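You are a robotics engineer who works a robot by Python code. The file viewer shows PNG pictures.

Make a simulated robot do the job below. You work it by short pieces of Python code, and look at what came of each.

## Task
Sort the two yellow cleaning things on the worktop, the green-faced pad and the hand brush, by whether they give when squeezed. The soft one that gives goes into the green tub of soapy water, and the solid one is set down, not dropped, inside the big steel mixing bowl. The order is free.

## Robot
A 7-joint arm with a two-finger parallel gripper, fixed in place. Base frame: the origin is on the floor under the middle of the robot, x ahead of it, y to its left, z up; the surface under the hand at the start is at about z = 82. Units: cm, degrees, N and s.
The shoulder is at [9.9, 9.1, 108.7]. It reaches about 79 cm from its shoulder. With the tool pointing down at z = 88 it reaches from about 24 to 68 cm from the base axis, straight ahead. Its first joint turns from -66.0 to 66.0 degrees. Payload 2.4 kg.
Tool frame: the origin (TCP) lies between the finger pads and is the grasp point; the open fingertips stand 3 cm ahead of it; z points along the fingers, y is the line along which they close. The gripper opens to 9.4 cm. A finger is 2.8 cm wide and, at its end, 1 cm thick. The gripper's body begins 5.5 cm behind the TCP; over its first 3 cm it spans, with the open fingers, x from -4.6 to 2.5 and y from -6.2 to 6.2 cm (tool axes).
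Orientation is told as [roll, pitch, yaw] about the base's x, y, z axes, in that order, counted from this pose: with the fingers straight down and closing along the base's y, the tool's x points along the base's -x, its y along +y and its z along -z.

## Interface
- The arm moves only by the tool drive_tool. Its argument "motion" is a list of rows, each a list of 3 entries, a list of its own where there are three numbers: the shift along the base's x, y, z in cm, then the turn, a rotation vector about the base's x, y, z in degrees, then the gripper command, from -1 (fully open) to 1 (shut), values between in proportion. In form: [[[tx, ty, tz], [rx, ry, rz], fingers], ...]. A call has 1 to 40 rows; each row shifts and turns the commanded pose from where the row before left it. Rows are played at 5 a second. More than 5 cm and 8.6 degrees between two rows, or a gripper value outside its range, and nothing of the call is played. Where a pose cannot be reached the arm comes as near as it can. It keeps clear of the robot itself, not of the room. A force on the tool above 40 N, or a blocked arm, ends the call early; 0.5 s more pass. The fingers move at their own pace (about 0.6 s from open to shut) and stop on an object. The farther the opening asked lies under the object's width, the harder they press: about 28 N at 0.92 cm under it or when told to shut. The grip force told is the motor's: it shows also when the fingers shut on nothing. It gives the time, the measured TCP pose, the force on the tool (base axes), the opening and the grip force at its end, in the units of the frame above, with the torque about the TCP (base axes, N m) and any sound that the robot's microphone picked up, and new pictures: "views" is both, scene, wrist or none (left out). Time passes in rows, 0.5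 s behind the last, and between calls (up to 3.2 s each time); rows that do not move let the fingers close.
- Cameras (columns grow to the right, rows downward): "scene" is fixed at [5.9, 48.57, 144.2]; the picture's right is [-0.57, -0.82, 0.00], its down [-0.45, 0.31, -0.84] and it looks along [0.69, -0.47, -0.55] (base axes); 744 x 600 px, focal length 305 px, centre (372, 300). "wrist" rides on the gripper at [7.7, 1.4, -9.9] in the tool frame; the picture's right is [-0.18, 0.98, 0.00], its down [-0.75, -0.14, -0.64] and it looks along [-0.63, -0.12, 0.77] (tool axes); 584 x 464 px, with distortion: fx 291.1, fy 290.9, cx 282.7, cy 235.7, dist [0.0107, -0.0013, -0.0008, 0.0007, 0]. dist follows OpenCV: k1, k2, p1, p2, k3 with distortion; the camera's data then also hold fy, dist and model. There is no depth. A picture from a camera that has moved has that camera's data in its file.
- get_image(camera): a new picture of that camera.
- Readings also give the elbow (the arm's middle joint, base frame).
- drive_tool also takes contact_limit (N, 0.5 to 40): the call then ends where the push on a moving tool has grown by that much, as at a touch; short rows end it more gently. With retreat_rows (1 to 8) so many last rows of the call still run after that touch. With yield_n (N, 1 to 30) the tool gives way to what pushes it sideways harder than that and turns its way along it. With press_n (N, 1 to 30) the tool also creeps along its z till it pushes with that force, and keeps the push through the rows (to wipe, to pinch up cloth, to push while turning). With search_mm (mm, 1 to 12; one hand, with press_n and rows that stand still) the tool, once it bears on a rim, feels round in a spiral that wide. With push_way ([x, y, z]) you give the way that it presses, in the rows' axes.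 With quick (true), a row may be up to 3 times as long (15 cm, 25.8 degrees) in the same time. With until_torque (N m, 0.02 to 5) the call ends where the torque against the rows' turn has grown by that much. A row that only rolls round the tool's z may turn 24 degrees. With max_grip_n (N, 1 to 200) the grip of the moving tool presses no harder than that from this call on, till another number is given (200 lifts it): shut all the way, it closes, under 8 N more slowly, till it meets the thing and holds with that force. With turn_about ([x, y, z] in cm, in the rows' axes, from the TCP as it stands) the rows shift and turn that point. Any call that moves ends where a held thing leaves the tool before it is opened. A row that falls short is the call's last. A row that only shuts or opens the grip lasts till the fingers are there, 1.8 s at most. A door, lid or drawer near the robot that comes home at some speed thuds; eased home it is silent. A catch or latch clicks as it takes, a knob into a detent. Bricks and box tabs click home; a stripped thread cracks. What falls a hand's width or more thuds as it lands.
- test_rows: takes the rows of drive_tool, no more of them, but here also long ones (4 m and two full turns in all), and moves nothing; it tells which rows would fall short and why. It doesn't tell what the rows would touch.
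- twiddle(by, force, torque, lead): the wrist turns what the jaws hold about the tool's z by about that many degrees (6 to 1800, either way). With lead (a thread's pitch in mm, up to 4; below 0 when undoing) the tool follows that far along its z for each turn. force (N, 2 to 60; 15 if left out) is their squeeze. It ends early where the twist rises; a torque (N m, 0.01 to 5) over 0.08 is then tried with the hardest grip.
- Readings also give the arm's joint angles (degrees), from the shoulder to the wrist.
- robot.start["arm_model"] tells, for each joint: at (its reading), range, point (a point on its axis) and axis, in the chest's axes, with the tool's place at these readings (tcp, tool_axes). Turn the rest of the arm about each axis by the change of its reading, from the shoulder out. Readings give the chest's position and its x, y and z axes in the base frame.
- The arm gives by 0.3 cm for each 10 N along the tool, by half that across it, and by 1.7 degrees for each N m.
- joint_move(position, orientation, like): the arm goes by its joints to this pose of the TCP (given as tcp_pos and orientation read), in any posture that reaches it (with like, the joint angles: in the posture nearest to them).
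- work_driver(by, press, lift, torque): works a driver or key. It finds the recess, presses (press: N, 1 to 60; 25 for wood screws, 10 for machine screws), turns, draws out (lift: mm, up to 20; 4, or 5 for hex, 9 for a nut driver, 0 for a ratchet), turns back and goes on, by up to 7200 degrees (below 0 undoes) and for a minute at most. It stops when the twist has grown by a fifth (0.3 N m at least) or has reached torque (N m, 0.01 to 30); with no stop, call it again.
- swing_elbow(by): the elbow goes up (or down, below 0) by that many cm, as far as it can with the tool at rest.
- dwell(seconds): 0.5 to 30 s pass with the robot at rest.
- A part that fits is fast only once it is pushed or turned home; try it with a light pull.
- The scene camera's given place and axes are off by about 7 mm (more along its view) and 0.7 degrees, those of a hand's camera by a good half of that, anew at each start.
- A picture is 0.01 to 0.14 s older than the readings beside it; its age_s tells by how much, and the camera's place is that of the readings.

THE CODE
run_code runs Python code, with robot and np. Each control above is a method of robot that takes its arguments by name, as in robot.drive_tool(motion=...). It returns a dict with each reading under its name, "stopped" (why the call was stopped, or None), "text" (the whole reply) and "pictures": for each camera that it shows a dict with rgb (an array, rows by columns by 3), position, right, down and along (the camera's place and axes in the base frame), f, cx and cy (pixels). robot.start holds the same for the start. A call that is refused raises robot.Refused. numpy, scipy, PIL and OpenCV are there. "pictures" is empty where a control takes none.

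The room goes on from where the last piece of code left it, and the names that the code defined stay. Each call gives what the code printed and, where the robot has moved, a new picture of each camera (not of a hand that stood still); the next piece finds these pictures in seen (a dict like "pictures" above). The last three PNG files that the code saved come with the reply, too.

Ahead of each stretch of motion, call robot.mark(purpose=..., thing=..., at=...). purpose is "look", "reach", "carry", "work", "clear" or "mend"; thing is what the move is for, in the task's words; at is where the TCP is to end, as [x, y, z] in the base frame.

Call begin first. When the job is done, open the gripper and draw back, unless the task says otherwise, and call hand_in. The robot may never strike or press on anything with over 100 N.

Request:
begin()

```text
The code runs in /workdir/runs/start0.
t: 0.0
tcp_pos: [29.62, 36.71, 125.77]
orientation: [0.0, 0.0, 0.1]
ft_force: [0.3, 1.0, 0.5]
moment: [0.02, 0.01, -0.01]
opening: 9.4
finger_force: 0.0
joint angles: [-42.5, -11.9, 9.5, 75.0, 0.0, 95.5, 54.4]
elbow: [14.17, 15.29, 140.43]
chest position: [-0.12, 0.08, 112.11]
chest axes: [[1.0, -0.0002, 0.0], [0.0002, 1.0, 0.0], [0.0, 0.0, 1.0]]
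at 0 s; pictures: scene, wrist
```

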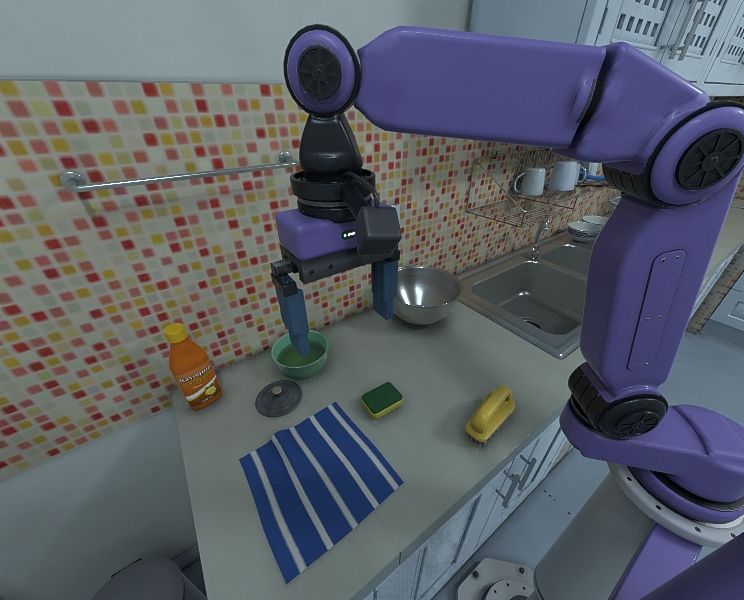

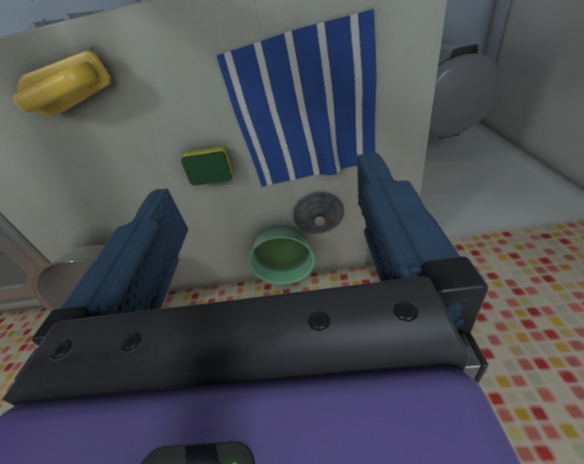

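```python
from PIL import Image
import cv2
S=robot.start
print(S.keys())
for k,v in S['pictures'].items():
    print(k,{a:b for a,b in v.items() if a!='rgb'})
print(S['arm_model'])
def crop(p,box,name,s=5):
    im=Image.fromarray(p['rgb']).crop(box)
    im=im.resize((im.width*s,im.height*s),Image.BICUBIC); im.save(name)
sc=S['pictures']['scene']; wr=S['pictures']['wrist']
crop(sc,(340,360,540,460),'a.png',7)
crop(sc,(250,250,480,430),'b.png',6)
crop(wr,(0,30,350,330),'c.png',4)
```

```text
dict_keys(['stopped', 'text', 't', 'tcp_pos', 'orientation', 'ft_force', 'moment', 'opening', 'finger_force', 'joint angles', 'elbow', 'chest position', 'chest axes', 'pictures', 'arm_model'])
scene {'position': array([  5.9 ,  48.57, 144.2 ]), 'right': array([-0.567 , -0.8237,  0.    ]), 'down': array([-0.4522,  0.3113, -0.8358]), 'along': array([ 0.6885, -0.4739, -0.549 ]), 'f': 305.4, 'cx': 372.0, 'cy': 300.0, 'age_s': 0.041}
wrist {'position': array([ 21.94,  38.1 , 135.61]), 'right': array([1.839e-01, 9.830e-01, 6.000e-04]), 'down': array([ 0.7536, -0.1414,  0.642 ]), 'along': array([ 0.6311, -0.1176, -0.7667]), 'f': 291.1, 'cx': 282.7, 'cy': 235.7, 'fy': 290.9, 'dist': array([ 0.0107, -0.0013, -0.0008,  0.0007,  0.    ]), 'model': 'radial', 'age_s': 0.018}
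{'at': [-42.51, -11.9, 9.54, 74.99, 0.0, 95.47, 54.41], 'range': [[-64.0, 64.0], [-129.0, 129.0], [-84.0, 118.0], [2.0, 147.0], [-164.0, 164.0], [-115.0, 115.0], [-172.0, 172.0]], 'point': [[0.0, 0.0, -11.3], [9.88, 9.06, -3.3], [9.88, 9.06, 0.0], [14.21, 15.1, 28.28], [19.04, 21.86, 31.74], [29.63, 36.66, 33.48], [29.63, 36.66, 27.18]], 'axis': [[0.0, 0.0, -1.0], [0.0, 0.0, -1.0], [-0.8132, 0.582, 0.0], [-0.8132, 0.582, 0.0], [0.5793, 0.8095, 0.0954], [-0.8132, 0.582, -0.0001], [0.0001, 0.0, -1.0]], 'slides': [False, False, False, False, False, False, False], 'tcp': [29.63, 36.66, 13.68], 'tool_axes': [[-1.0, 0.0001, -0.0001], [0.0001, 1.0, 0.0], [0.0001, 0.0, -1.0]]}
at 0 s; pictures: a.png, b.png, c.png
```

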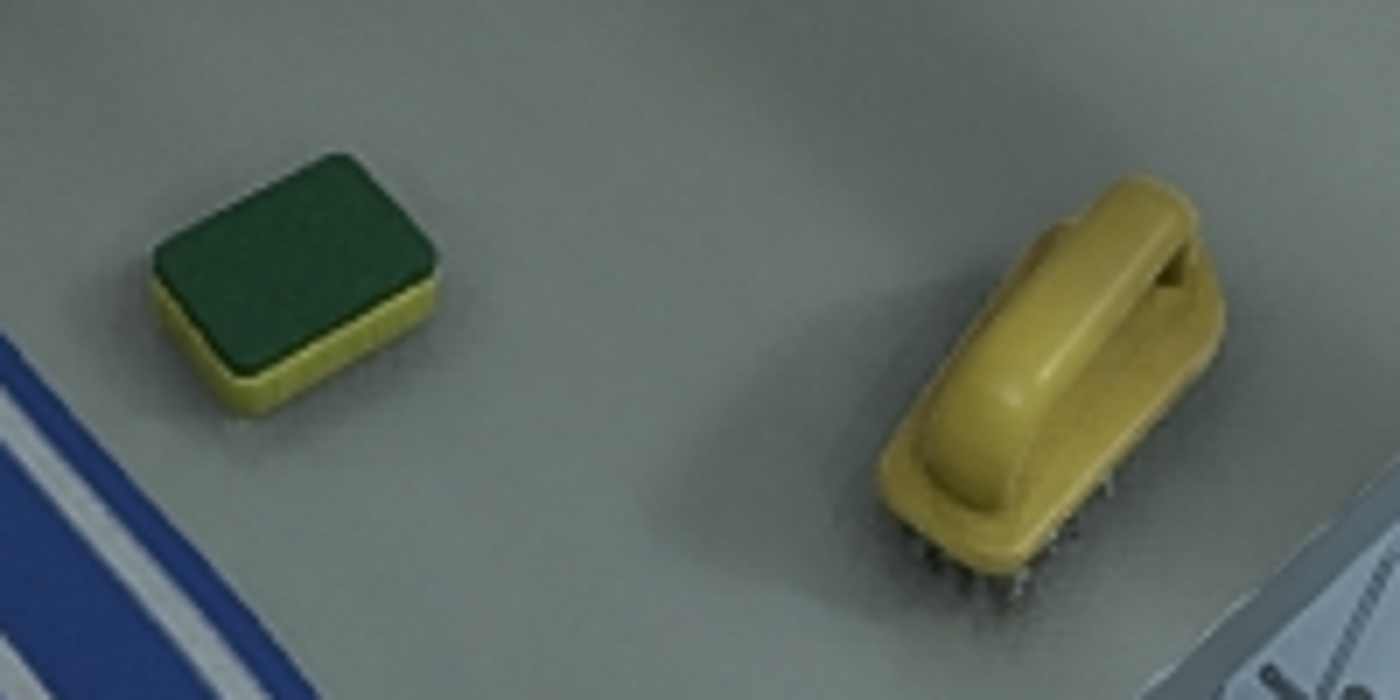

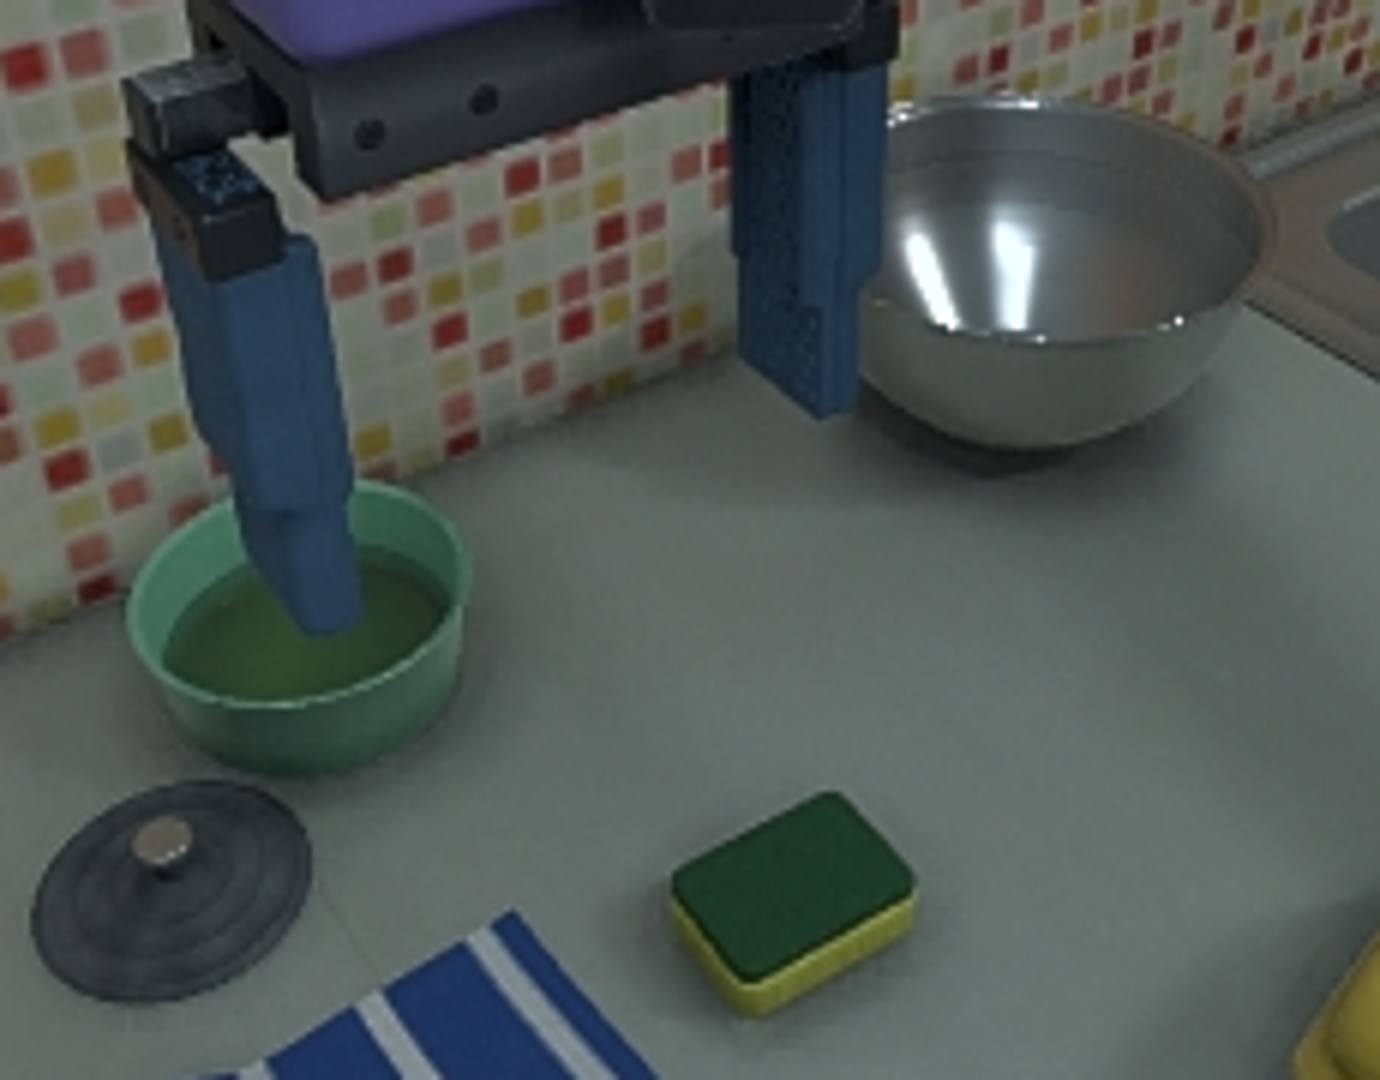

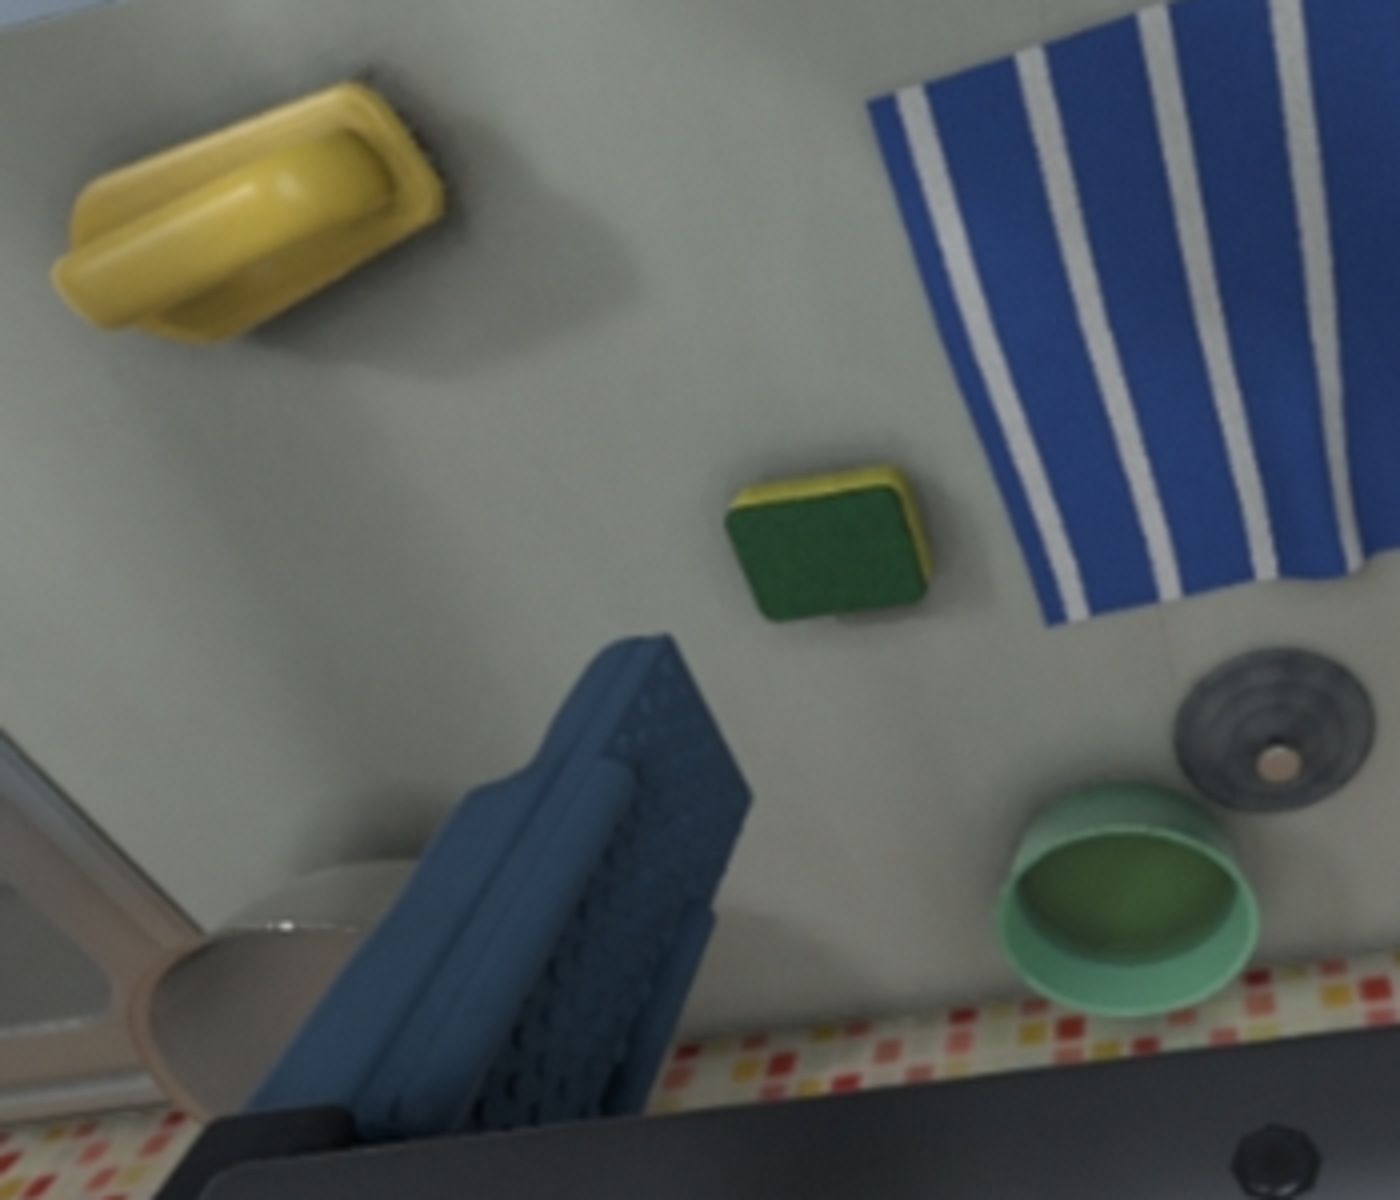

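```python
def ray(p,u,v):
    if 'dist' in p:
        K=np.array([[p['f'],0,p['cx']],[0,p['fy'],p['cy']],[0,0,1]])
        x,y=cv2.undistortPoints(np.array([[[u,v]]],float),K,np.array(p['dist']))[0,0]
    else:
        x,y=(u-p['cx'])/p['f'],(v-p['cy'])/p['f']
    d=p['along']+x*p['right']+y*p['down']
    return np.array(p['position'],float),d/np.linalg.norm(d)
def onz(p,u,v,z):
    o,d=ray(p,u,v); return o+d*(z-o[2])/d[2]
def tri(*obs):
    A=np.zeros((3,3));b=np.zeros(3);R=[]
    for p,u,v in obs:
        o,d=ray(p,u,v);M=np.eye(3)-np.outer(d,d);A+=M;b+=M@o;R.append((o,M))
    X=np.linalg.solve(A,b)
    return X.round(2),[round(float(np.linalg.norm(M@(X-o))),2) for o,M in R]
def proj(p,X):
    X=np.atleast_2d(X)-p['position']
    x=X@p['right']/(X@p['along']);y=X@p['down']/(X@p['along'])
    if 'dist' in p:
        k1,k2,p1,p2,k3=p['dist'];r2=x*x+y*y;c=1+k1*r2+k2*r2*r2
        x,y=x*c+2*p1*x*y+p2*(r2+2*x*x),y*c+p1*(r2+2*y*y)+2*p2*x*y
    return np.stack([p['cx']+p['f']*x,p['cy']+p.get('fy',p['f'])*y],1)
A=lambda x,y:(sc,340+x/7-.5,360+y/7-.5)
B=lambda x,y:(sc,250+x/6-.5,250+y/6-.5)
C=lambda x,y:(wr,x/4-.5,30+y/4-.5)
print('cloth corner',tri(B(515,908),C(1047,627)))
print('cloth corner2',tri((sc,403,483),C(867,102)))
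print('cloth corner3',tri((sc,286,583),(wr,374,9)))
print('lid knob',tri(B(162,842),C(1279,763)))
print('pad corners')
print(tri(A(243,380),C(897,483)))
print(tri(A(443,262),C(722,512)))
print(tri(A(340,148),C(768,624)))
print(tri(A(148,262),C(932,598)))
print('brush')
print(tri(A(1005,570),C(355,80)))
print(tri(A(875,475),C(445,205)))
print(tri(A(1160,185),C(65,300)))
for z in (82,):
    print(onz(*B(515,908),z),onz(*C(1047,627),z))
```

```text
cloth corner (array([52.46, 27.73, 80.98]), [0.03, 0.03])
cloth corner2 (array([27.81, 26.02, 80.33]), [0.02, 0.02])
cloth corner3 (array([26.48, 50.87, 80.96]), [0.1, 0.1])
lid knob (array([62.24, 38.97, 83.08]), [0.01, 0.01])
pad corners
(array([42.07, 23.16, 83.94]), [0.08, 0.08])
(array([41.96, 14.7 , 84.01]), [0.01, 0.01])
(array([47.99, 14.59, 84.12]), [0.02, 0.02])
(array([48.78, 22.59, 82.6 ]), [0.1, 0.1])
brush
(array([23.27,  8.67, 84.89]), [0.06, 0.06])
(array([27.6 ,  9.53, 84.92]), [0.14, 0.14])
(array([27.41, -2.51, 90.49]), [0.01, 0.01])
[51.68720323 28.04480311 82.        ] [51.90576095 27.93882314 82.        ]
at 0 s; pictures: none, as the robot has not moved
```

```python
from scipy.optimize import least_squares
def fitcirc(obs,x0,zfix=None):
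    def res(q):
        z=q[3] if zfix is None else zfix
        return [np.linalg.norm(onz(p,u,v,z)[:2]-q[:2])-q[2] for p,u,v in obs]
    r=least_squares(res,x0); return r.x.round(2),np.round(r.fun,2)
tubS=[B(127,615),B(160,680),B(220,703),B(290,707),B(370,688),B(440,640),B(472,570),B(440,507),B(380,482),B(200,517),B(150,565)]
tubW=[C(997,915),C(1030,858),C(1120,828),C(1210,852),C(1260,920),C(1220,990),C(1130,1018),C(1040,990)]
print('tub',fitcirc(tubS+tubW,[65,28,7,88]))
for z in (86,87,88,89,90): print(z,fitcirc(tubS,[65,28,7,88],z)[0],fitcirc(tubW,[65,28,7,88],z)[0])
bowS=[B(900,108),B(1020,96),B(1130,112),B(1230,160),B(1277,225),B(1250,285),B(1180,323),B(1040,341),B(940,332),B(870,305)]
bowW=[C(130,1020),C(160,965),C(220,935),C(290,925),C(350,930),C(150,1075),C(195,1115)]
print('bowl',fitcirc(bowS+bowW,[62,-10,11,91]))
for z in (89,90,91,92,93,94): print(z,fitcirc(bowS,[62,-10,11,91],z)[0],fitcirc(bowW,[62,-10,11,91],z)[0])
print('wall base',[onz(*q,82).round(1) for q in (B(10,640),B(480,460),B(720,355),C(700,1045),C(1390,950))])
for z in (84.5,85):
  print('pad',z,[onz(*q,z).round(1) for q in (A(243,380),A(443,262),A(340,148),A(148,262))])
  print('pad',z,[onz(*q,z).round(1) for q in (C(897,483),C(722,512),C(768,624),C(932,598))])
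print('pad bottom',onz(*A(250,418),82),onz(*C(890,465),82))
print('front edge',[onz(sc,*q,82).round(1) for q in ((400,553),(560,410))])
```

```text
tub (array([71.16, 28.51,  7.97, 85.52]), array([ 0.  ,  0.1 , -0.01,  0.02,  0.08,  0.01,  0.02,  0.12,  0.07,
       -0.2 , -0.3 , -0.14, -0.03,  0.  , -0.14,  0.13,  0.16,  0.27,
       -0.16]))
86 [70.53 28.62  7.89 88.  ] [70.8  28.69  7.91 88.  ]
87 [69.42 28.96  7.75 88.  ] [69.81 28.88  7.75 88.  ]
88 [68.31 29.3   7.62 88.  ] [68.83 29.07  7.59 88.  ]
89 [67.2  29.65  7.48 88.  ] [67.85 29.26  7.43 88.  ]
90 [66.09 29.99  7.35 88.  ] [66.86 29.45  7.27 88.  ]
bowl (array([ 67.76, -13.15,  13.18,  94.09]), array([-0.27, -0.09,  0.15,  0.05,  0.1 , -0.15, -0.23, -0.13,  0.36,
        0.19,  0.18, -0.11, -0.12, -0.01, -0.08,  0.3 , -0.14]))
89 [ 74.04 -19.36  14.52  91.  ] [ 73.27 -19.65  14.63  91.  ]
90 [ 72.81 -18.13  14.26  91.  ] [ 72.17 -18.41  14.32  91.  ]
91 [ 71.57 -16.9   13.99  91.  ] [ 71.06 -17.17  14.01  91.  ]
92 [ 70.34 -15.67  13.73  91.  ] [ 69.96 -15.93  13.69  91.  ]
93 [ 69.1  -14.44  13.47  91.  ] [ 68.86 -14.69  13.38  91.  ]
94 [ 67.87 -13.21  13.2   91.  ] [ 67.76 -13.45  13.06  91.  ]
wall base [array([79.3, 40.5, 82. ]), array([78.9, 15.2, 82. ]), array([79.8, -1.2, 82. ]), array([80.5, -4.2, 82. ]), array([79.8, 44.6, 82. ])]
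pad 84.5 [array([41.7, 23.3, 84.5]), array([41.7, 15. , 84.5]), array([47.7, 14.8, 84.5]), array([47.4, 23.3, 84.5])]
pad 84.5 [array([41.9, 23.4, 84.5]), array([41.8, 14.9, 84.5]), array([47.8, 14.7, 84.5]), array([47.9, 23.2, 84.5])]
pad 85 [array([41.4, 23.5, 85. ]), array([41.4, 15.3, 85. ]), array([47.4, 15.1, 85. ]), array([47.1, 23.5, 85. ])]
pad 85 [array([41.7, 23.5, 85. ]), array([41.6, 15.1, 85. ]), array([47.5, 15. , 85. ]), array([47.6, 23.4, 85. ])]
pad bottom [41.85975495 22.91194124 82.        ] [41.9545035  22.61626714 82.        ]
front edge [array([19., 34., 82.]), array([ 18.8, -15. ,  82. ])]
at 0 s; pictures: none, as the robot has not moved
```

```python
from scipy.spatial.transform import Rotation as Rot, Slerp
R0=np.diag([-1.,1,-1])
def ori(rpy): return Rot.from_euler('xyz',rpy,degrees=True)
def YL(yaw,lean): return Rot.from_euler('z',yaw,degrees=True)*Rot.from_euler('y',-lean,degrees=True)
cur={'p':np.array(S['tcp_pos'],float),'R':ori(S['orientation'])}
def longrows(poses,g=-1,start=None):
    p,R=(cur['p'],cur['R']) if start is None else start; rows=[]
    for q,Q in poses:
        q=np.array(q,float)
        rows.append([(q-p).tolist(),(Q*R.inv()).as_rotvec(degrees=True).tolist(),g]);p,R=q,Q
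    return rows
for lean in (0,10,15,20,25,30):
    r=robot.test_rows(motion=longrows([((50,22,100),YL(20,lean)),((69,29,97),YL(22,lean)),((69,29,87),YL(22,lean))]))
    print('tub',lean,r['text'])
for lean in (0,5,10,15,20):
    r=robot.test_rows(motion=longrows([((45,0,106),YL(-10,lean)),((68,-13,105),YL(-11,lean)),((68,-13,89),YL(-11,lean))]))
    print('bowl',lean,r['text'])
```

```text
tub 0 would fall short: row 2, 3 (row 2: the arm can't take that pose from this posture; short by 5.5 cm and 0.0 degrees; no clear posture reaches the last pose from here; it does with the tool turned by [28.0, -12.0, 0.0] degrees about the base axes)
tub 10 would fall short: row 2, 3 (row 2: the arm can't take that pose from this posture; short by 2.0 cm and 0.0 degrees; no clear posture reaches the last pose from here; it does with the tool turned by [14.0, -6.0, 2.0] degrees about the base axes)
tub 15 would fall short: row 3 (row 3: the arm can't take that pose from this posture; short by 1.1 cm and 0.0 degrees; no clear posture reaches the last pose from here; it does with the tool turned by [13.0, -6.0, 3.0] degrees about the base axes)
tub 20 every row is in reach
tub 25 every row is in reach
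tub 30 every row is in reach
bowl 0 would fall short: row 2, 3 (row 2: the arm can't take that pose from this posture; short by 1.2 cm and 0.0 degrees; another posture of the arm reaches the last pose)
bowl 5 every row is in reach
bowl 10 every row is in reach
bowl 15 every row is in reach
bowl 20 every row is in reach
at 0 s; pictures: scene, wrist
```

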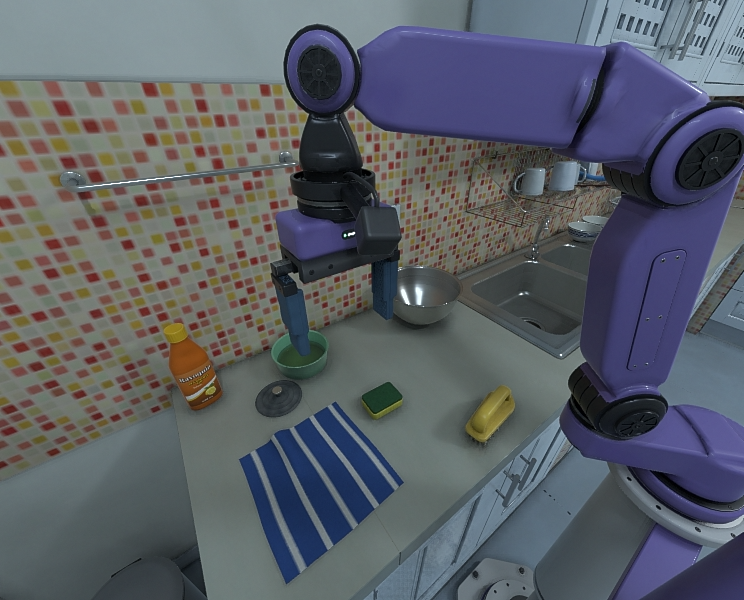

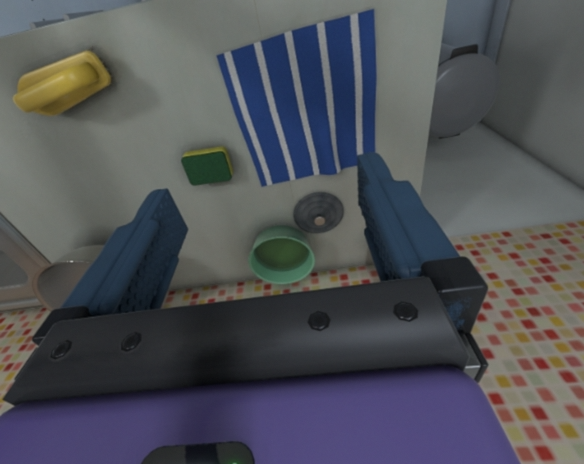

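```python
from scipy.interpolate import CubicSpline, PchipInterpolator
def plan(poses,g=-1,v=3.5,w=6.5,ramp=3,g_end=None):
    P=np.array([cur['p']]+[np.array(q,float) for q,_ in poses]);Rs=Rot.concatenate([cur['R']]+[Q for _,Q in poses])
    seg=[max(np.linalg.norm(P[i+1]-P[i])/v,np.degrees((Rs[i+1]*Rs[i].inv()).magnitude())/w,1e-3) for i in range(len(P)-1)]
    T=np.r_[0,np.cumsum(seg)]
    sp=PchipInterpolator(T,P) if len(P)>2 else (lambda t:P[0]+np.outer(t/T[-1],P[1]-P[0]))
    sl=Slerp(T,Rs)
    n=int(np.ceil(T[-1]+ramp*0.9))
    while True:
        sv=np.array([min(1,(i+1)/(ramp+1),(n-i)/(ramp+1)) for i in range(n)]);t=np.clip(np.r_[0,np.cumsum(sv)]/sv.sum()*T[-1],0,T[-1])
        pp=sp(t);rr=sl(t)
        d=np.diff(pp,axis=0);dr=np.array([(rr[i+1]*rr[i].inv()).as_rotvec(degrees=True) for i in range(n)])
        if np.linalg.norm(d,axis=1).max()<min(4.9,v*1.3) and np.linalg.norm(dr,axis=1).max()<8.4: break
        n+=1
    gs=np.full(n,float(g)) if g_end is None else np.linspace(g,g_end,n)
    return [[d[i].tolist(),dr[i].tolist(),float(gs[i])] for i in range(n)]
def show(r):
    print({k:r[k] for k in ('stopped','t','tcp_pos','orientation','ft_force','moment','opening','finger_force','joint angles','elbow') if k in r})
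    for l in r['text'].split('\n'):
        if 'sound' in l.lower() or 'short' in l.lower() or 'mean' in l.lower(): print(l)
def go(poses,g=-1,v=3.5,w=6.5,ramp=3,g_end=None,**kw):
    rows=plan(poses,g,v,w,ramp,g_end)
    t=robot.test_rows(motion=rows)
    if 'every row' not in t['text']:
        print('NOT MOVED',t['text']);return None
    r=robot.drive_tool(motion=rows,**kw)
    if r['stopped'] is None: cur['p']=np.array(poses[-1][0],float);cur['R']=poses[-1][1]
    else: cur['p']=np.array(r['tcp_pos'],float);cur['R']=ori(r['orientation'])
    print(len(rows),'rows');show(r);return r
G=lambda o:1-2*o/9.4
Rp=YL(90,22); zt=(Rp.as_matrix()@R0)[:,2]
grasp=np.array([44.6,18.5,85.8]); pre=grasp-9*zt
print(pre)
print(robot.test_rows(motion=longrows([(pre,Rp),(grasp,Rp),((48,20,95),Rp),((66,28,95),YL(22,22)),((69,29,86.5),YL(22,22))]))['text'])
robot.mark(purpose='reach',thing='green-faced pad',at=pre.tolist())
r=go([(pre,Rp)])
```

```text
[44.6        15.12854066 94.14465469]
every row is in reach
17 rows
{'stopped': None, 't': 3.9, 'tcp_pos': [44.64, 15.0, 93.96], 'orientation': [0.0, -22.1, 90.0], 'ft_force': [0.2, -0.6, 0.4], 'moment': [-0.01, -0.01, -0.01], 'opening': 9.4, 'finger_force': 0.2, 'joint angles': [14.6, -33.6, 33.8, 118.0, 47.1, 29.0, -112.8], 'elbow': [30.14, 2.61, 134.84]}
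at 4 s; pictures: scene, wrist
```

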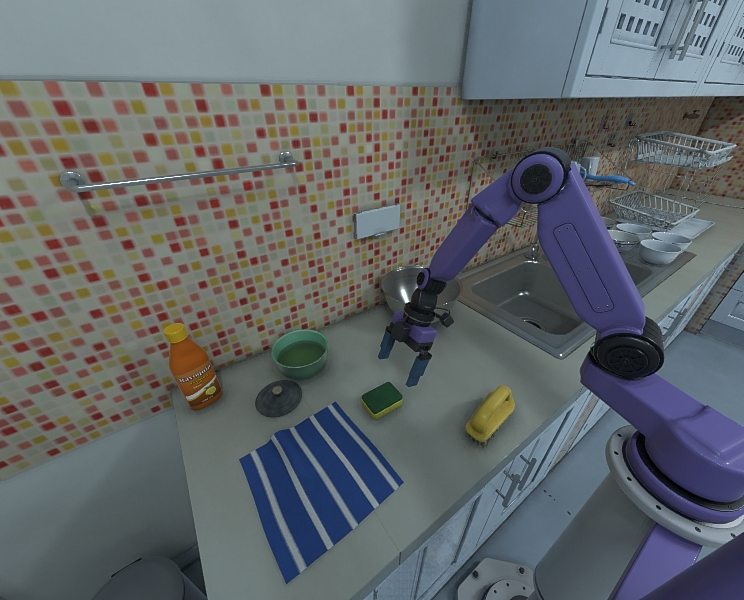

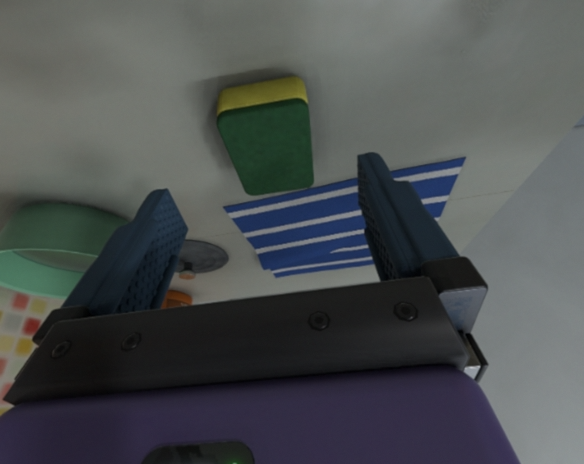

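```python
w1=seen['wrist'];s1=seen['scene']
print({a:b for a,b in w1.items() if a!='rgb'})
crop(w1,(190,55,350,225),'a.png',7)
crop(w1,(0,170,240,320),'b.png',5)
crop(s1,(260,250,480,390),'c.png',6)
```

```text
{'position': array([ 43.14,   4.19, 100.4 ]), 'right': array([-0.9828,  0.1712,  0.0695]), 'down': array([0.1417, 0.4568, 0.8782]), 'along': array([ 0.1186,  0.8729, -0.4733]), 'f': 291.1, 'cx': 282.7, 'cy': 235.7, 'fy': 290.9, 'dist': array([ 0.0107, -0.0013, -0.0008,  0.0007,  0.    ]), 'model': 'radial', 'age_s': 0.014}
at 4 s; pictures: a.png, b.png, c.png
```

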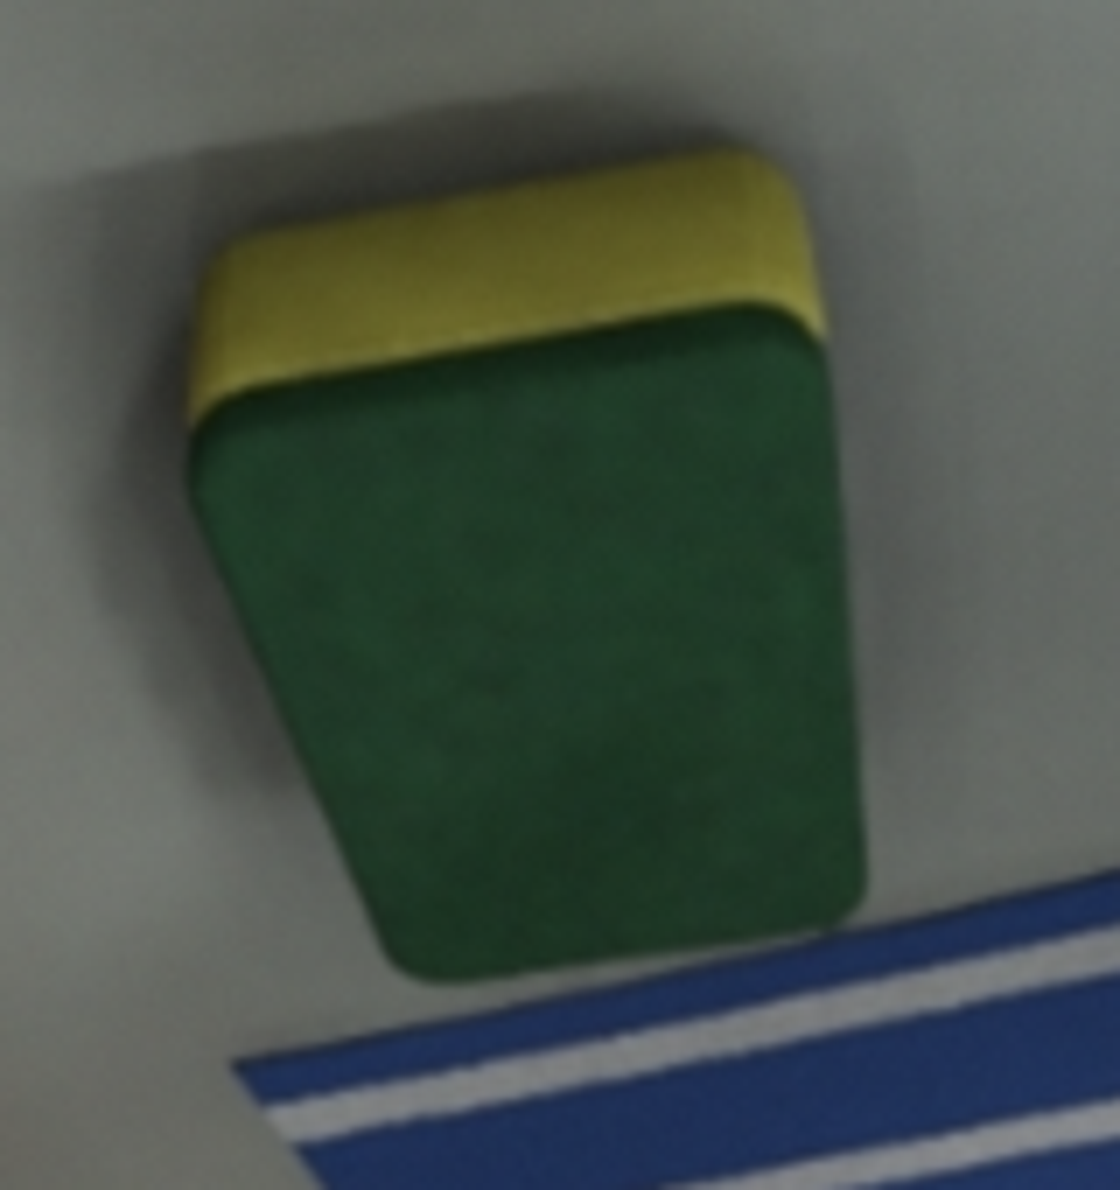

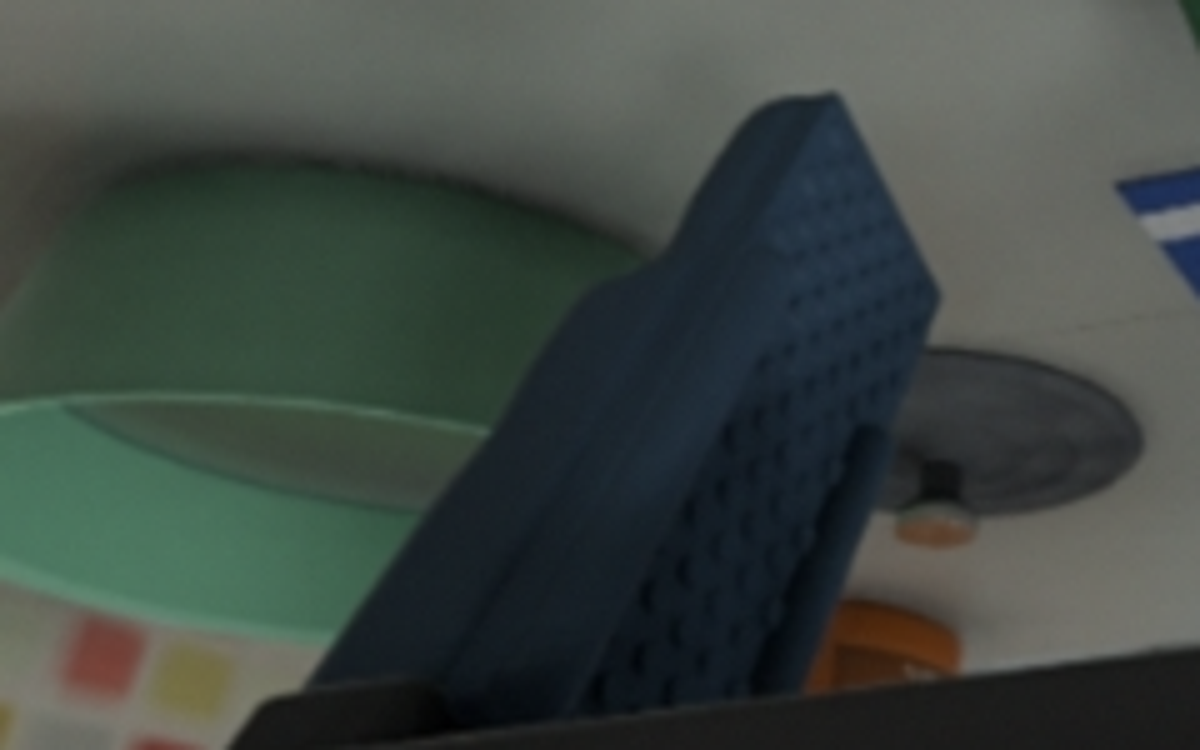

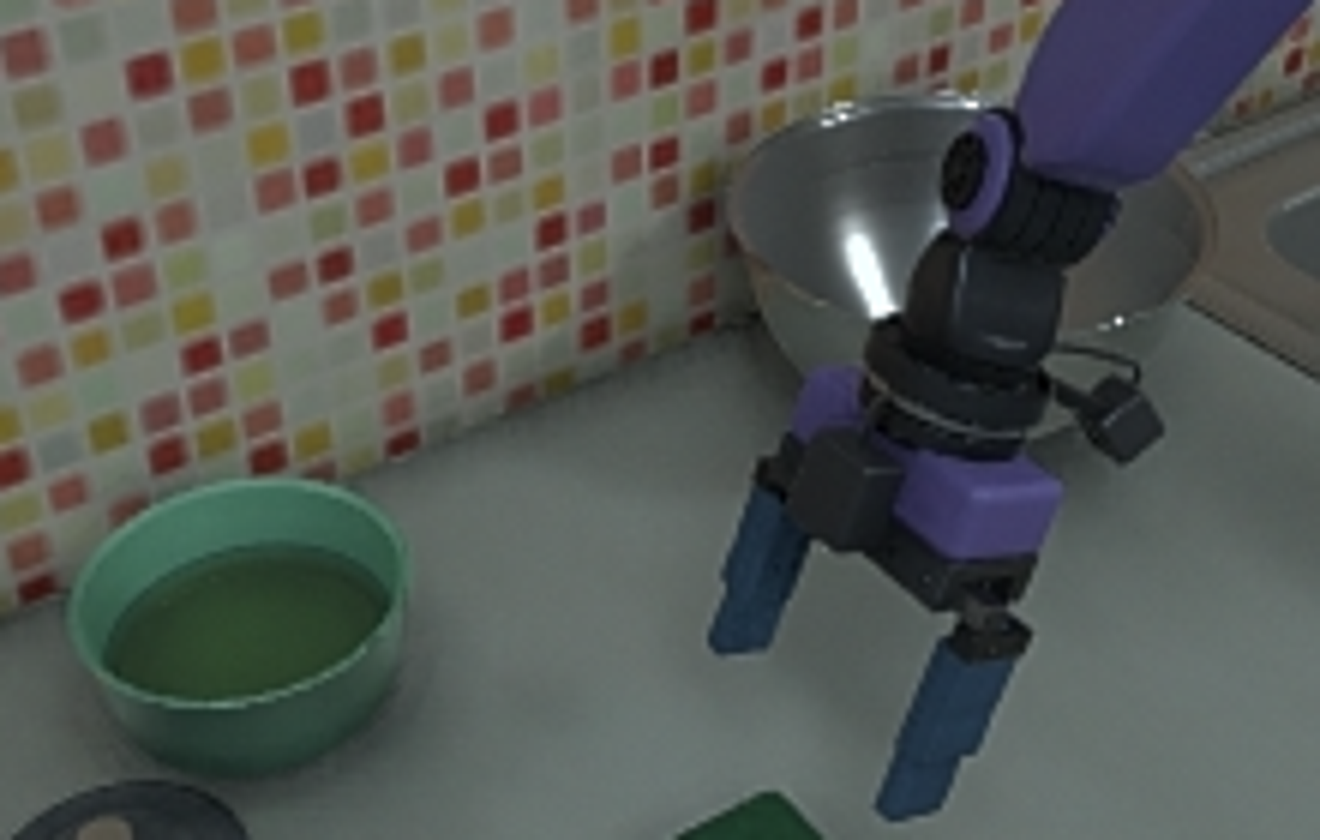

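```python
D=lambda x,y:(w1,190+x/7-.5,55+y/7-.5)
E=lambda x,y:(w1,x/5-.5,170+y/5-.5)
F=lambda x,y:(s1,260+x/6-.5,250+y/6-.5)
print('cloth',tri(D(230,1060),C(1047,627)),tri(D(230,1060),B(515,908)))
print('cloth2',tri((w1,465.5,156.5),C(867,102)),tri((w1,465.5,156.5),(sc,403,483)))
print('knob',tri(E(937,532),C(1279,763)),tri(E(937,532),B(162,842)))
for a,b in ((D(850,915),C(893,489)),(D(810,350),C(729,516)),(D(205,445),C(770,619)),(D(405,972),C(925,596))): print(tri(a,b))
for z in (84.5,85,85.5): print(z,[onz(*q,z).round(2) for q in (D(845,630),D(520,368),D(285,720),D(630,958))])
print('bottom',onz(*D(480,192),82))
tubS=[F(68,615),F(100,680),F(160,703),F(230,707),F(310,688),F(380,640),F(412,570),F(380,507),F(320,482),F(140,517),F(90,565),F(240,477)]
tubW1=[E(10,408),E(150,395),E(300,402),E(470,428),E(10,582),E(150,622),E(310,643)]
print('tub',fitcirc(tubS+tubW+tubW1,[65,28,7,88]))
print('tub wrist only',fitcirc(tubW+tubW1,[65,28,7,88]))
wat=[F(105,660),F(140,595),F(220,550),F(290,542),F(350,558),F(390,595),C(1020,890),C(1050,935),C(1130,963),C(1200,945),C(1237,895),E(70,408),E(200,470),E(400,510)]
print('water',fitcirc(wat,[68,28,7,86]))
print('base',fitcirc([E(130,175),E(250,152),E(400,168),E(550,212),E(640,255),F(150,755),F(240,775),F(330,750),F(385,700),C(1060,800),C(1130,782),C(1200,800)],[68,28,7,82]))
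bowS2=bowS+[F(727,205),F(760,145),F(745,255),F(790,293)]
print('bowl',fitcirc(bowS2+bowW,[62,-10,11,91]))
```

```text
cloth (array([52.02, 28.04, 82.75]), [0.47, 0.47]) (array([52.02, 28.16, 82.52]), [0.58, 0.58])
cloth2 (array([28.2 , 26.87, 82.46]), [0.7, 0.7]) (array([27.9 , 27.09, 82.11]), [0.84, 0.84])
knob (array([60.97, 38.87, 85.4 ]), [0.42, 0.42]) (array([61.08, 39.19, 85.14]), [0.54, 0.54])
(array([42.49, 23.46, 85.37]), [0.67, 0.67])
(array([42.24, 15.71, 85.44]), [0.59, 0.59])
(array([47.51, 15.43, 85.6 ]), [0.47, 0.47])
(array([47.89, 23.17, 85.4 ]), [0.57, 0.57])
84.5 [array([42.75, 20.19, 84.5 ]), array([45.35, 16.33, 84.5 ]), array([48.81, 20.03, 84.5 ]), array([45.96, 25.15, 84.5 ])]
85 [array([42.76, 19.69, 85.  ]), array([45.28, 15.95, 85.  ]), array([48.63, 19.53, 85.  ]), array([45.87, 24.49, 85.  ])]
85.5 [array([42.77, 19.18, 85.5 ]), array([45.21, 15.57, 85.5 ]), array([48.46, 19.03, 85.5 ]), array([45.78, 23.84, 85.5 ])]
bottom [45.6228411  16.26678013 82.        ]
tub (array([67.88, 29.37,  7.57, 88.71]), array([ 0.08,  0.37,  0.31,  0.34,  0.32,  0.11, -0.1 , -0.2 , -0.32,
       -0.41, -0.33, -0.12, -0.05, -0.12, -0.29, -0.53, -0.22,  0.02,
        0.34,  0.03,  0.26,  0.18, -0.01, -0.29,  0.49,  0.38, -0.28]))
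tub wrist only (array([68.23, 29.15,  7.5 , 88.68]), array([-0.07,  0.11,  0.15, -0.07,  0.03, -0.05,  0.04, -0.26,  0.06,
        0.07, -0.01, -0.15,  0.23,  0.22, -0.29]))
water (array([67.98, 29.36,  6.38, 85.52]), array([ 0.19, -0.17, -0.24, -0.22, -0.18,  0.06,  0.12, -0.15, -0.05,
       -0.01, -0.05,  0.58,  0.4 , -0.26]))
base (array([68.65, 29.3 ,  7.32, 83.7 ]), array([-0.15,  0.26,  0.19, -0.14, -0.45, -0.04,  0.39,  0.4 ,  0.01,
       -0.14, -0.1 , -0.22]))
bowl (array([ 67.91, -13.39,  13.19,  93.91]), array([-0.18, -0.02,  0.19,  0.04,  0.06, -0.19, -0.27, -0.14,  0.37,
        0.23, -0.14, -0.21,  0.07,  0.15,  0.18, -0.13, -0.12, -0.01,
       -0.07,  0.3 , -0.12]))
at 4 s; pictures: none, as the robot has not moved
```

```python
crop(w1,(335,135,435,255),'a.png',8)
crop(w1,(400,135,500,235),'b.png',8)
crop(s1,(365,325,445,395),'c.png',12)
T0=(np.array(S['tcp_pos']),ori(S['orientation']).as_matrix()@R0)
T1=(np.array(r['tcp_pos']),ori(r['orientation']).as_matrix()@R0)
for x in (1.4,-1.4):
  for y in (-4.7,4.7): print(x,y,proj(w1,T1[0]+T1[1]@np.array([x,y,3])).round(1),((proj(s1,T1[0]+T1[1]@np.array([x,y,3]))+.5-[365,325])*12).round(0),((proj(sc,T0[0]+T0[1]@np.array([x,y,3]))+.5-[250,250])*6).round(0))
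print(T1[1].T@(w1['position']-T1[0]),T0[1].T@(wr['position']-T0[0]))
```

```text
1.4 -4.7 [[184.2 179.5]] [[244. 417.]] [[786. 442.]]
1.4 4.7 [[375.4 146.1]] [[542. 710.]] [[330. 639.]]
-1.4 -4.7 [[204.  223.1]] [[141. 431.]] [[705. 372.]]
-1.4 4.7 [[374.4 196.8]] [[437. 733.]] [[264. 547.]]
[  7.59289025   1.5        -10.03382867] [ 7.6775623  1.403402  -9.84     ]
at 4 s; pictures: a.png, b.png, c.png
```

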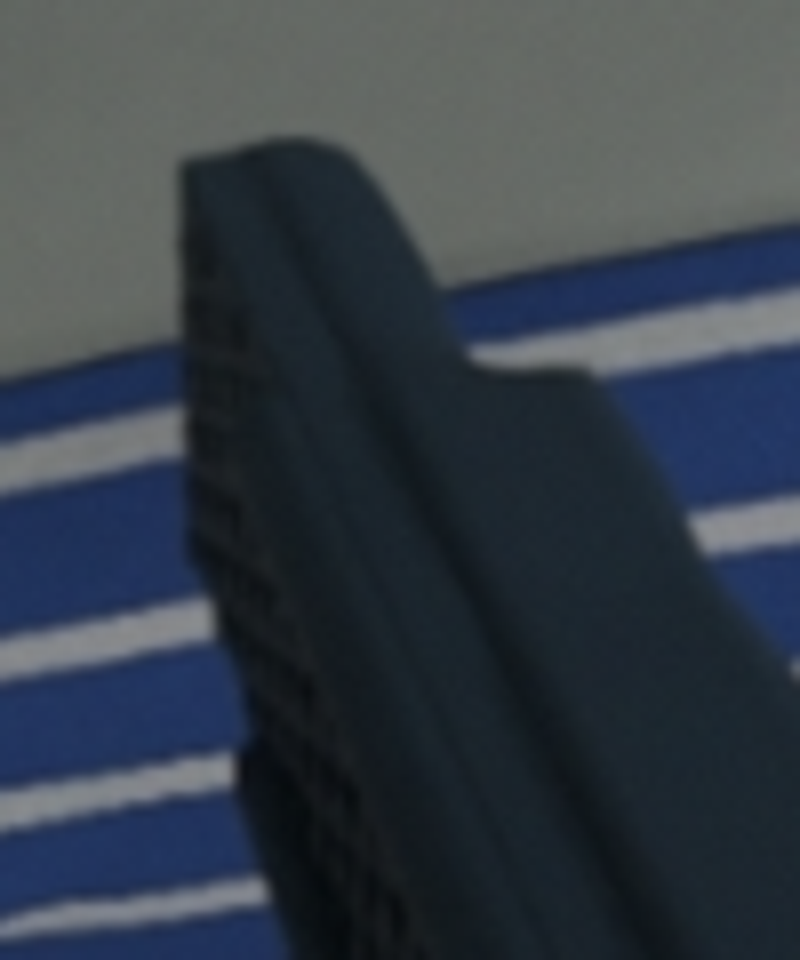

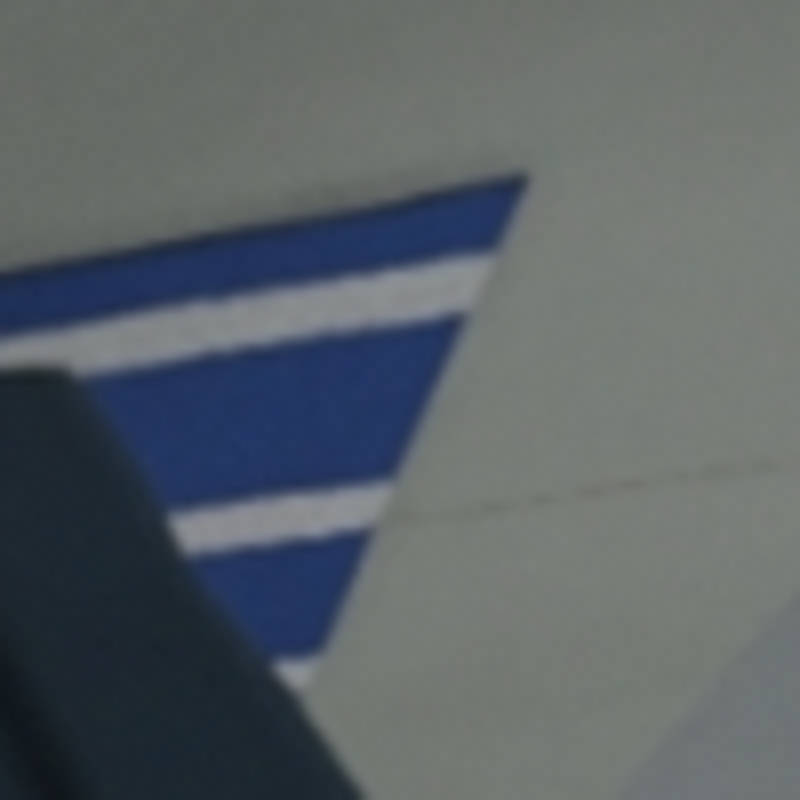

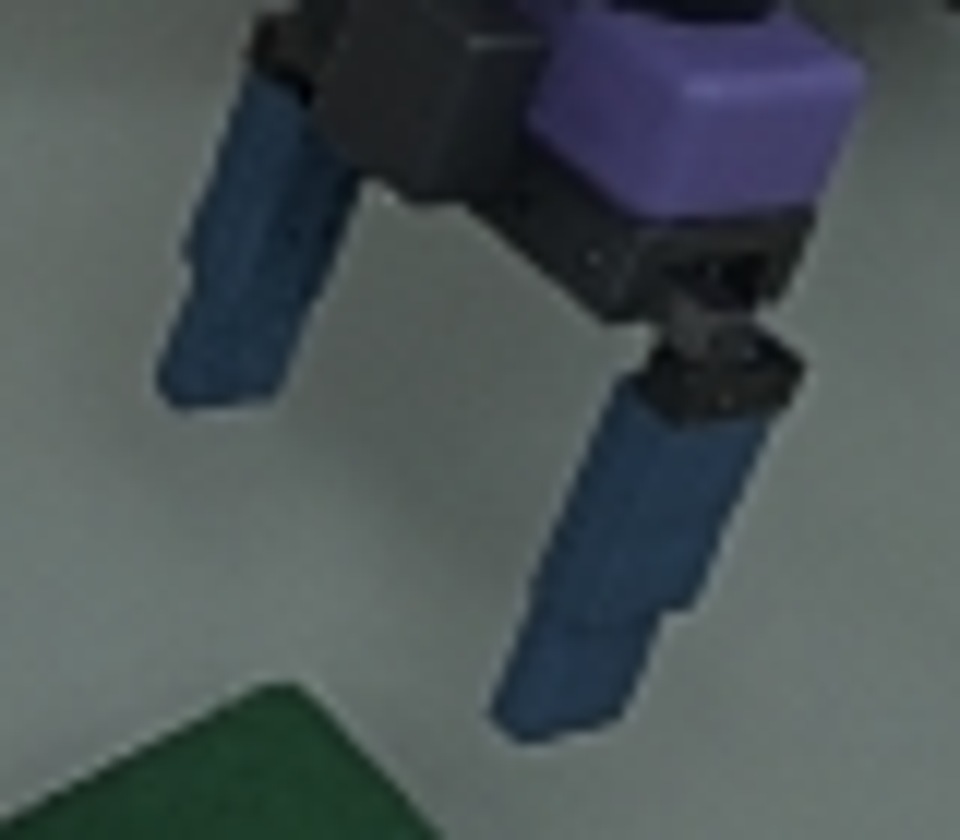

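```python
def corr(p,q):
    M=np.stack([p['right'],p['down'],p['along']],1);M2=M@Rot.from_rotvec(q[3:6],degrees=True).as_matrix()
    o=dict(p);o['position']=p['position']+M@q[:3];o['right'],o['down'],o['along']=M2.T;return o
H=lambda x,y:(s1,365+x/12-.5,325+y/12-.5)
tracks=[[D(230,1060),C(1047,627),B(515,908)],
        [(w1,465.7,156.5),C(867,102),(sc,403,483)],
        [E(937,532),C(1279,763),B(162,842)],
        [(sc,286,583),(wr,374,9)],
        [D(852,915),C(895,487),A(243,372)],[D(812,352),C(728,515),A(438,258)],[D(205,445),C(770,620),A(340,152)],[D(405,972),C(926,597),A(152,260)]]
tp=lambda T,x,y,z=3:T[0]+T[1]@np.array([x,y,z])
known=[]
for p,T in ((wr,T0),(w1,T1)):
    known+=[((p,166.5,188),tp(T,1.3,-4.7),2.5),((p,187.5,229),tp(T,-1.3,-4.7),2.5),((p,357.5,154.5),tp(T,1.3,4.7),2.5),((p,358,205),tp(T,-1.3,4.7),2.5)]
known+=[(H(275,398),tp(T1,1.3,-4.7),.8),(H(180,412),tp(T1,-1.3,-4.7),.8),(H(490,715),tp(T1,-1.3,4.7),.8),(B(820,420),tp(T0,1.3,-4.7),1.5),(B(738,352),tp(T0,-1.3,-4.7),1.5)]
def cam(p,x): return corr(p,x[:6] if 'dist' in p else x[6:12])
def res(x):
    out=list(x[:3]/.4)+list(x[3:6]/.4)+list(x[6:9]/[.6,.6,1])+list(x[9:12]/.6)
    for i,tr in enumerate(tracks):
        X=x[12+3*i:15+3*i]
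        for p,u,v in tr: out+=list((proj(cam(p,x),X)[0]-[u,v])/(1 if p is w1 else .7))
    for (p,u,v),X,s in known: out+=list((proj(cam(p,x),X)[0]-[u,v])/s)
    return out
x0=np.r_[np.zeros(12),np.concatenate([tri(*t)[0] for t in tracks])]
ba=least_squares(res,x0);X=ba.x
print(X[:6].round(2),X[6:12].round(2));print(X[12:].reshape(-1,3).round(2));print(np.round(ba.fun,1))
cc=lambda o:(cam(o[0],X),o[1],o[2])
cl=lambda L:[cc(o) for o in L]
print('tub',fitcirc(cl(tubS+tubW+tubW1),[65,28,7,88]))
print('water',fitcirc(cl(wat),[68,28,7,86]))
print('bowl',fitcirc(cl(bowS2+bowW),[62,-10,11,91]))
zt_=X[24:36].reshape(4,3)[:,2].mean()
print([onz(*cc(q),zt_).round(2) for q in (D(845,630),D(520,368),D(285,720),D(630,958))])
for z in (82,82.5): print(onz(*cc(D(480,192)),z))
```

```text
[ 0.88 -0.34  0.06 -0.1   0.15 -0.06] [-0.52  0.33  0.56 -0.1  -0.14  0.5 ]
[[51.78 28.99 82.17]
 [27.68 27.5  82.05]
 [60.77 39.95 84.99]
 [26.39 51.42 82.8 ]
 [42.06 24.34 84.83]
 [41.83 16.36 84.88]
 [47.3  16.18 84.8 ]
 [47.63 24.13 84.75]]
[ 2.2 -0.8  0.2 -0.3  0.4 -0.2 -0.9  0.6  0.6 -0.2 -0.2  0.8 -0.   0.1
 -0.3  0.1 -0.2  0.3  0.  -0.1  0.4 -0.3  0.2 -0.5  0.4 -0.3 -0.1  0.6
 -0.1 -0.1 -0.  -0.  -0.  -0.   0.8 -0.4 -0.1  1.  -0.8  0.1 -0.1  0.1
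 -0.4  0.1 -0.2  0.4 -0.6  0.5 -0.4 -0.8  0.5  0.8  0.5 -0.4  0.2  0.
 -0.5 -0.9  0.4  0.9  0.1  0.5  0.6  1.2  0.7 -0.4 -0.1 -0.4 -0.4 -0.8
 -0.6  0.  -0.3 -1.6  0.7  0.   0.7 -0.   0.1 -0.3 -0.3  0.   0.   0.4]
tub (array([68.61, 30.05,  7.61, 87.97]), array([-0.07,  0.09,  0.01,  0.07,  0.16,  0.07, -0.  , -0.01, -0.09,
       -0.27, -0.33,  0.11, -0.22, -0.12, -0.07, -0.19,  0.09,  0.15,
        0.24, -0.21, -0.03,  0.09,  0.11,  0.09,  0.14,  0.27, -0.08]))
water (array([68.68, 30.13,  6.51, 84.63]), array([-0.06, -0.08,  0.08,  0.13,  0.1 ,  0.18, -0.11, -0.35, -0.1 ,
        0.07,  0.09,  0.05,  0.11, -0.11]))
bowl (array([ 68.23, -12.72,  13.13,  93.26]), array([-0.18, -0.18, -0.07, -0.18, -0.  , -0.12, -0.17, -0.08,  0.39,
        0.23, -0.08, -0.14,  0.08,  0.15,  0.3 , -0.14, -0.22, -0.14,
       -0.21,  0.55,  0.23]))
[array([41.82, 19.72, 84.81]), array([44.33, 16.  , 84.81]), array([47.67, 19.58, 84.81]), array([44.91, 24.53, 84.81])]
[44.65638625 16.20537508 82.        ]
[44.58963107 15.87559047 82.5       ]
at 4 s; pictures: none, as the robot has not moved
```

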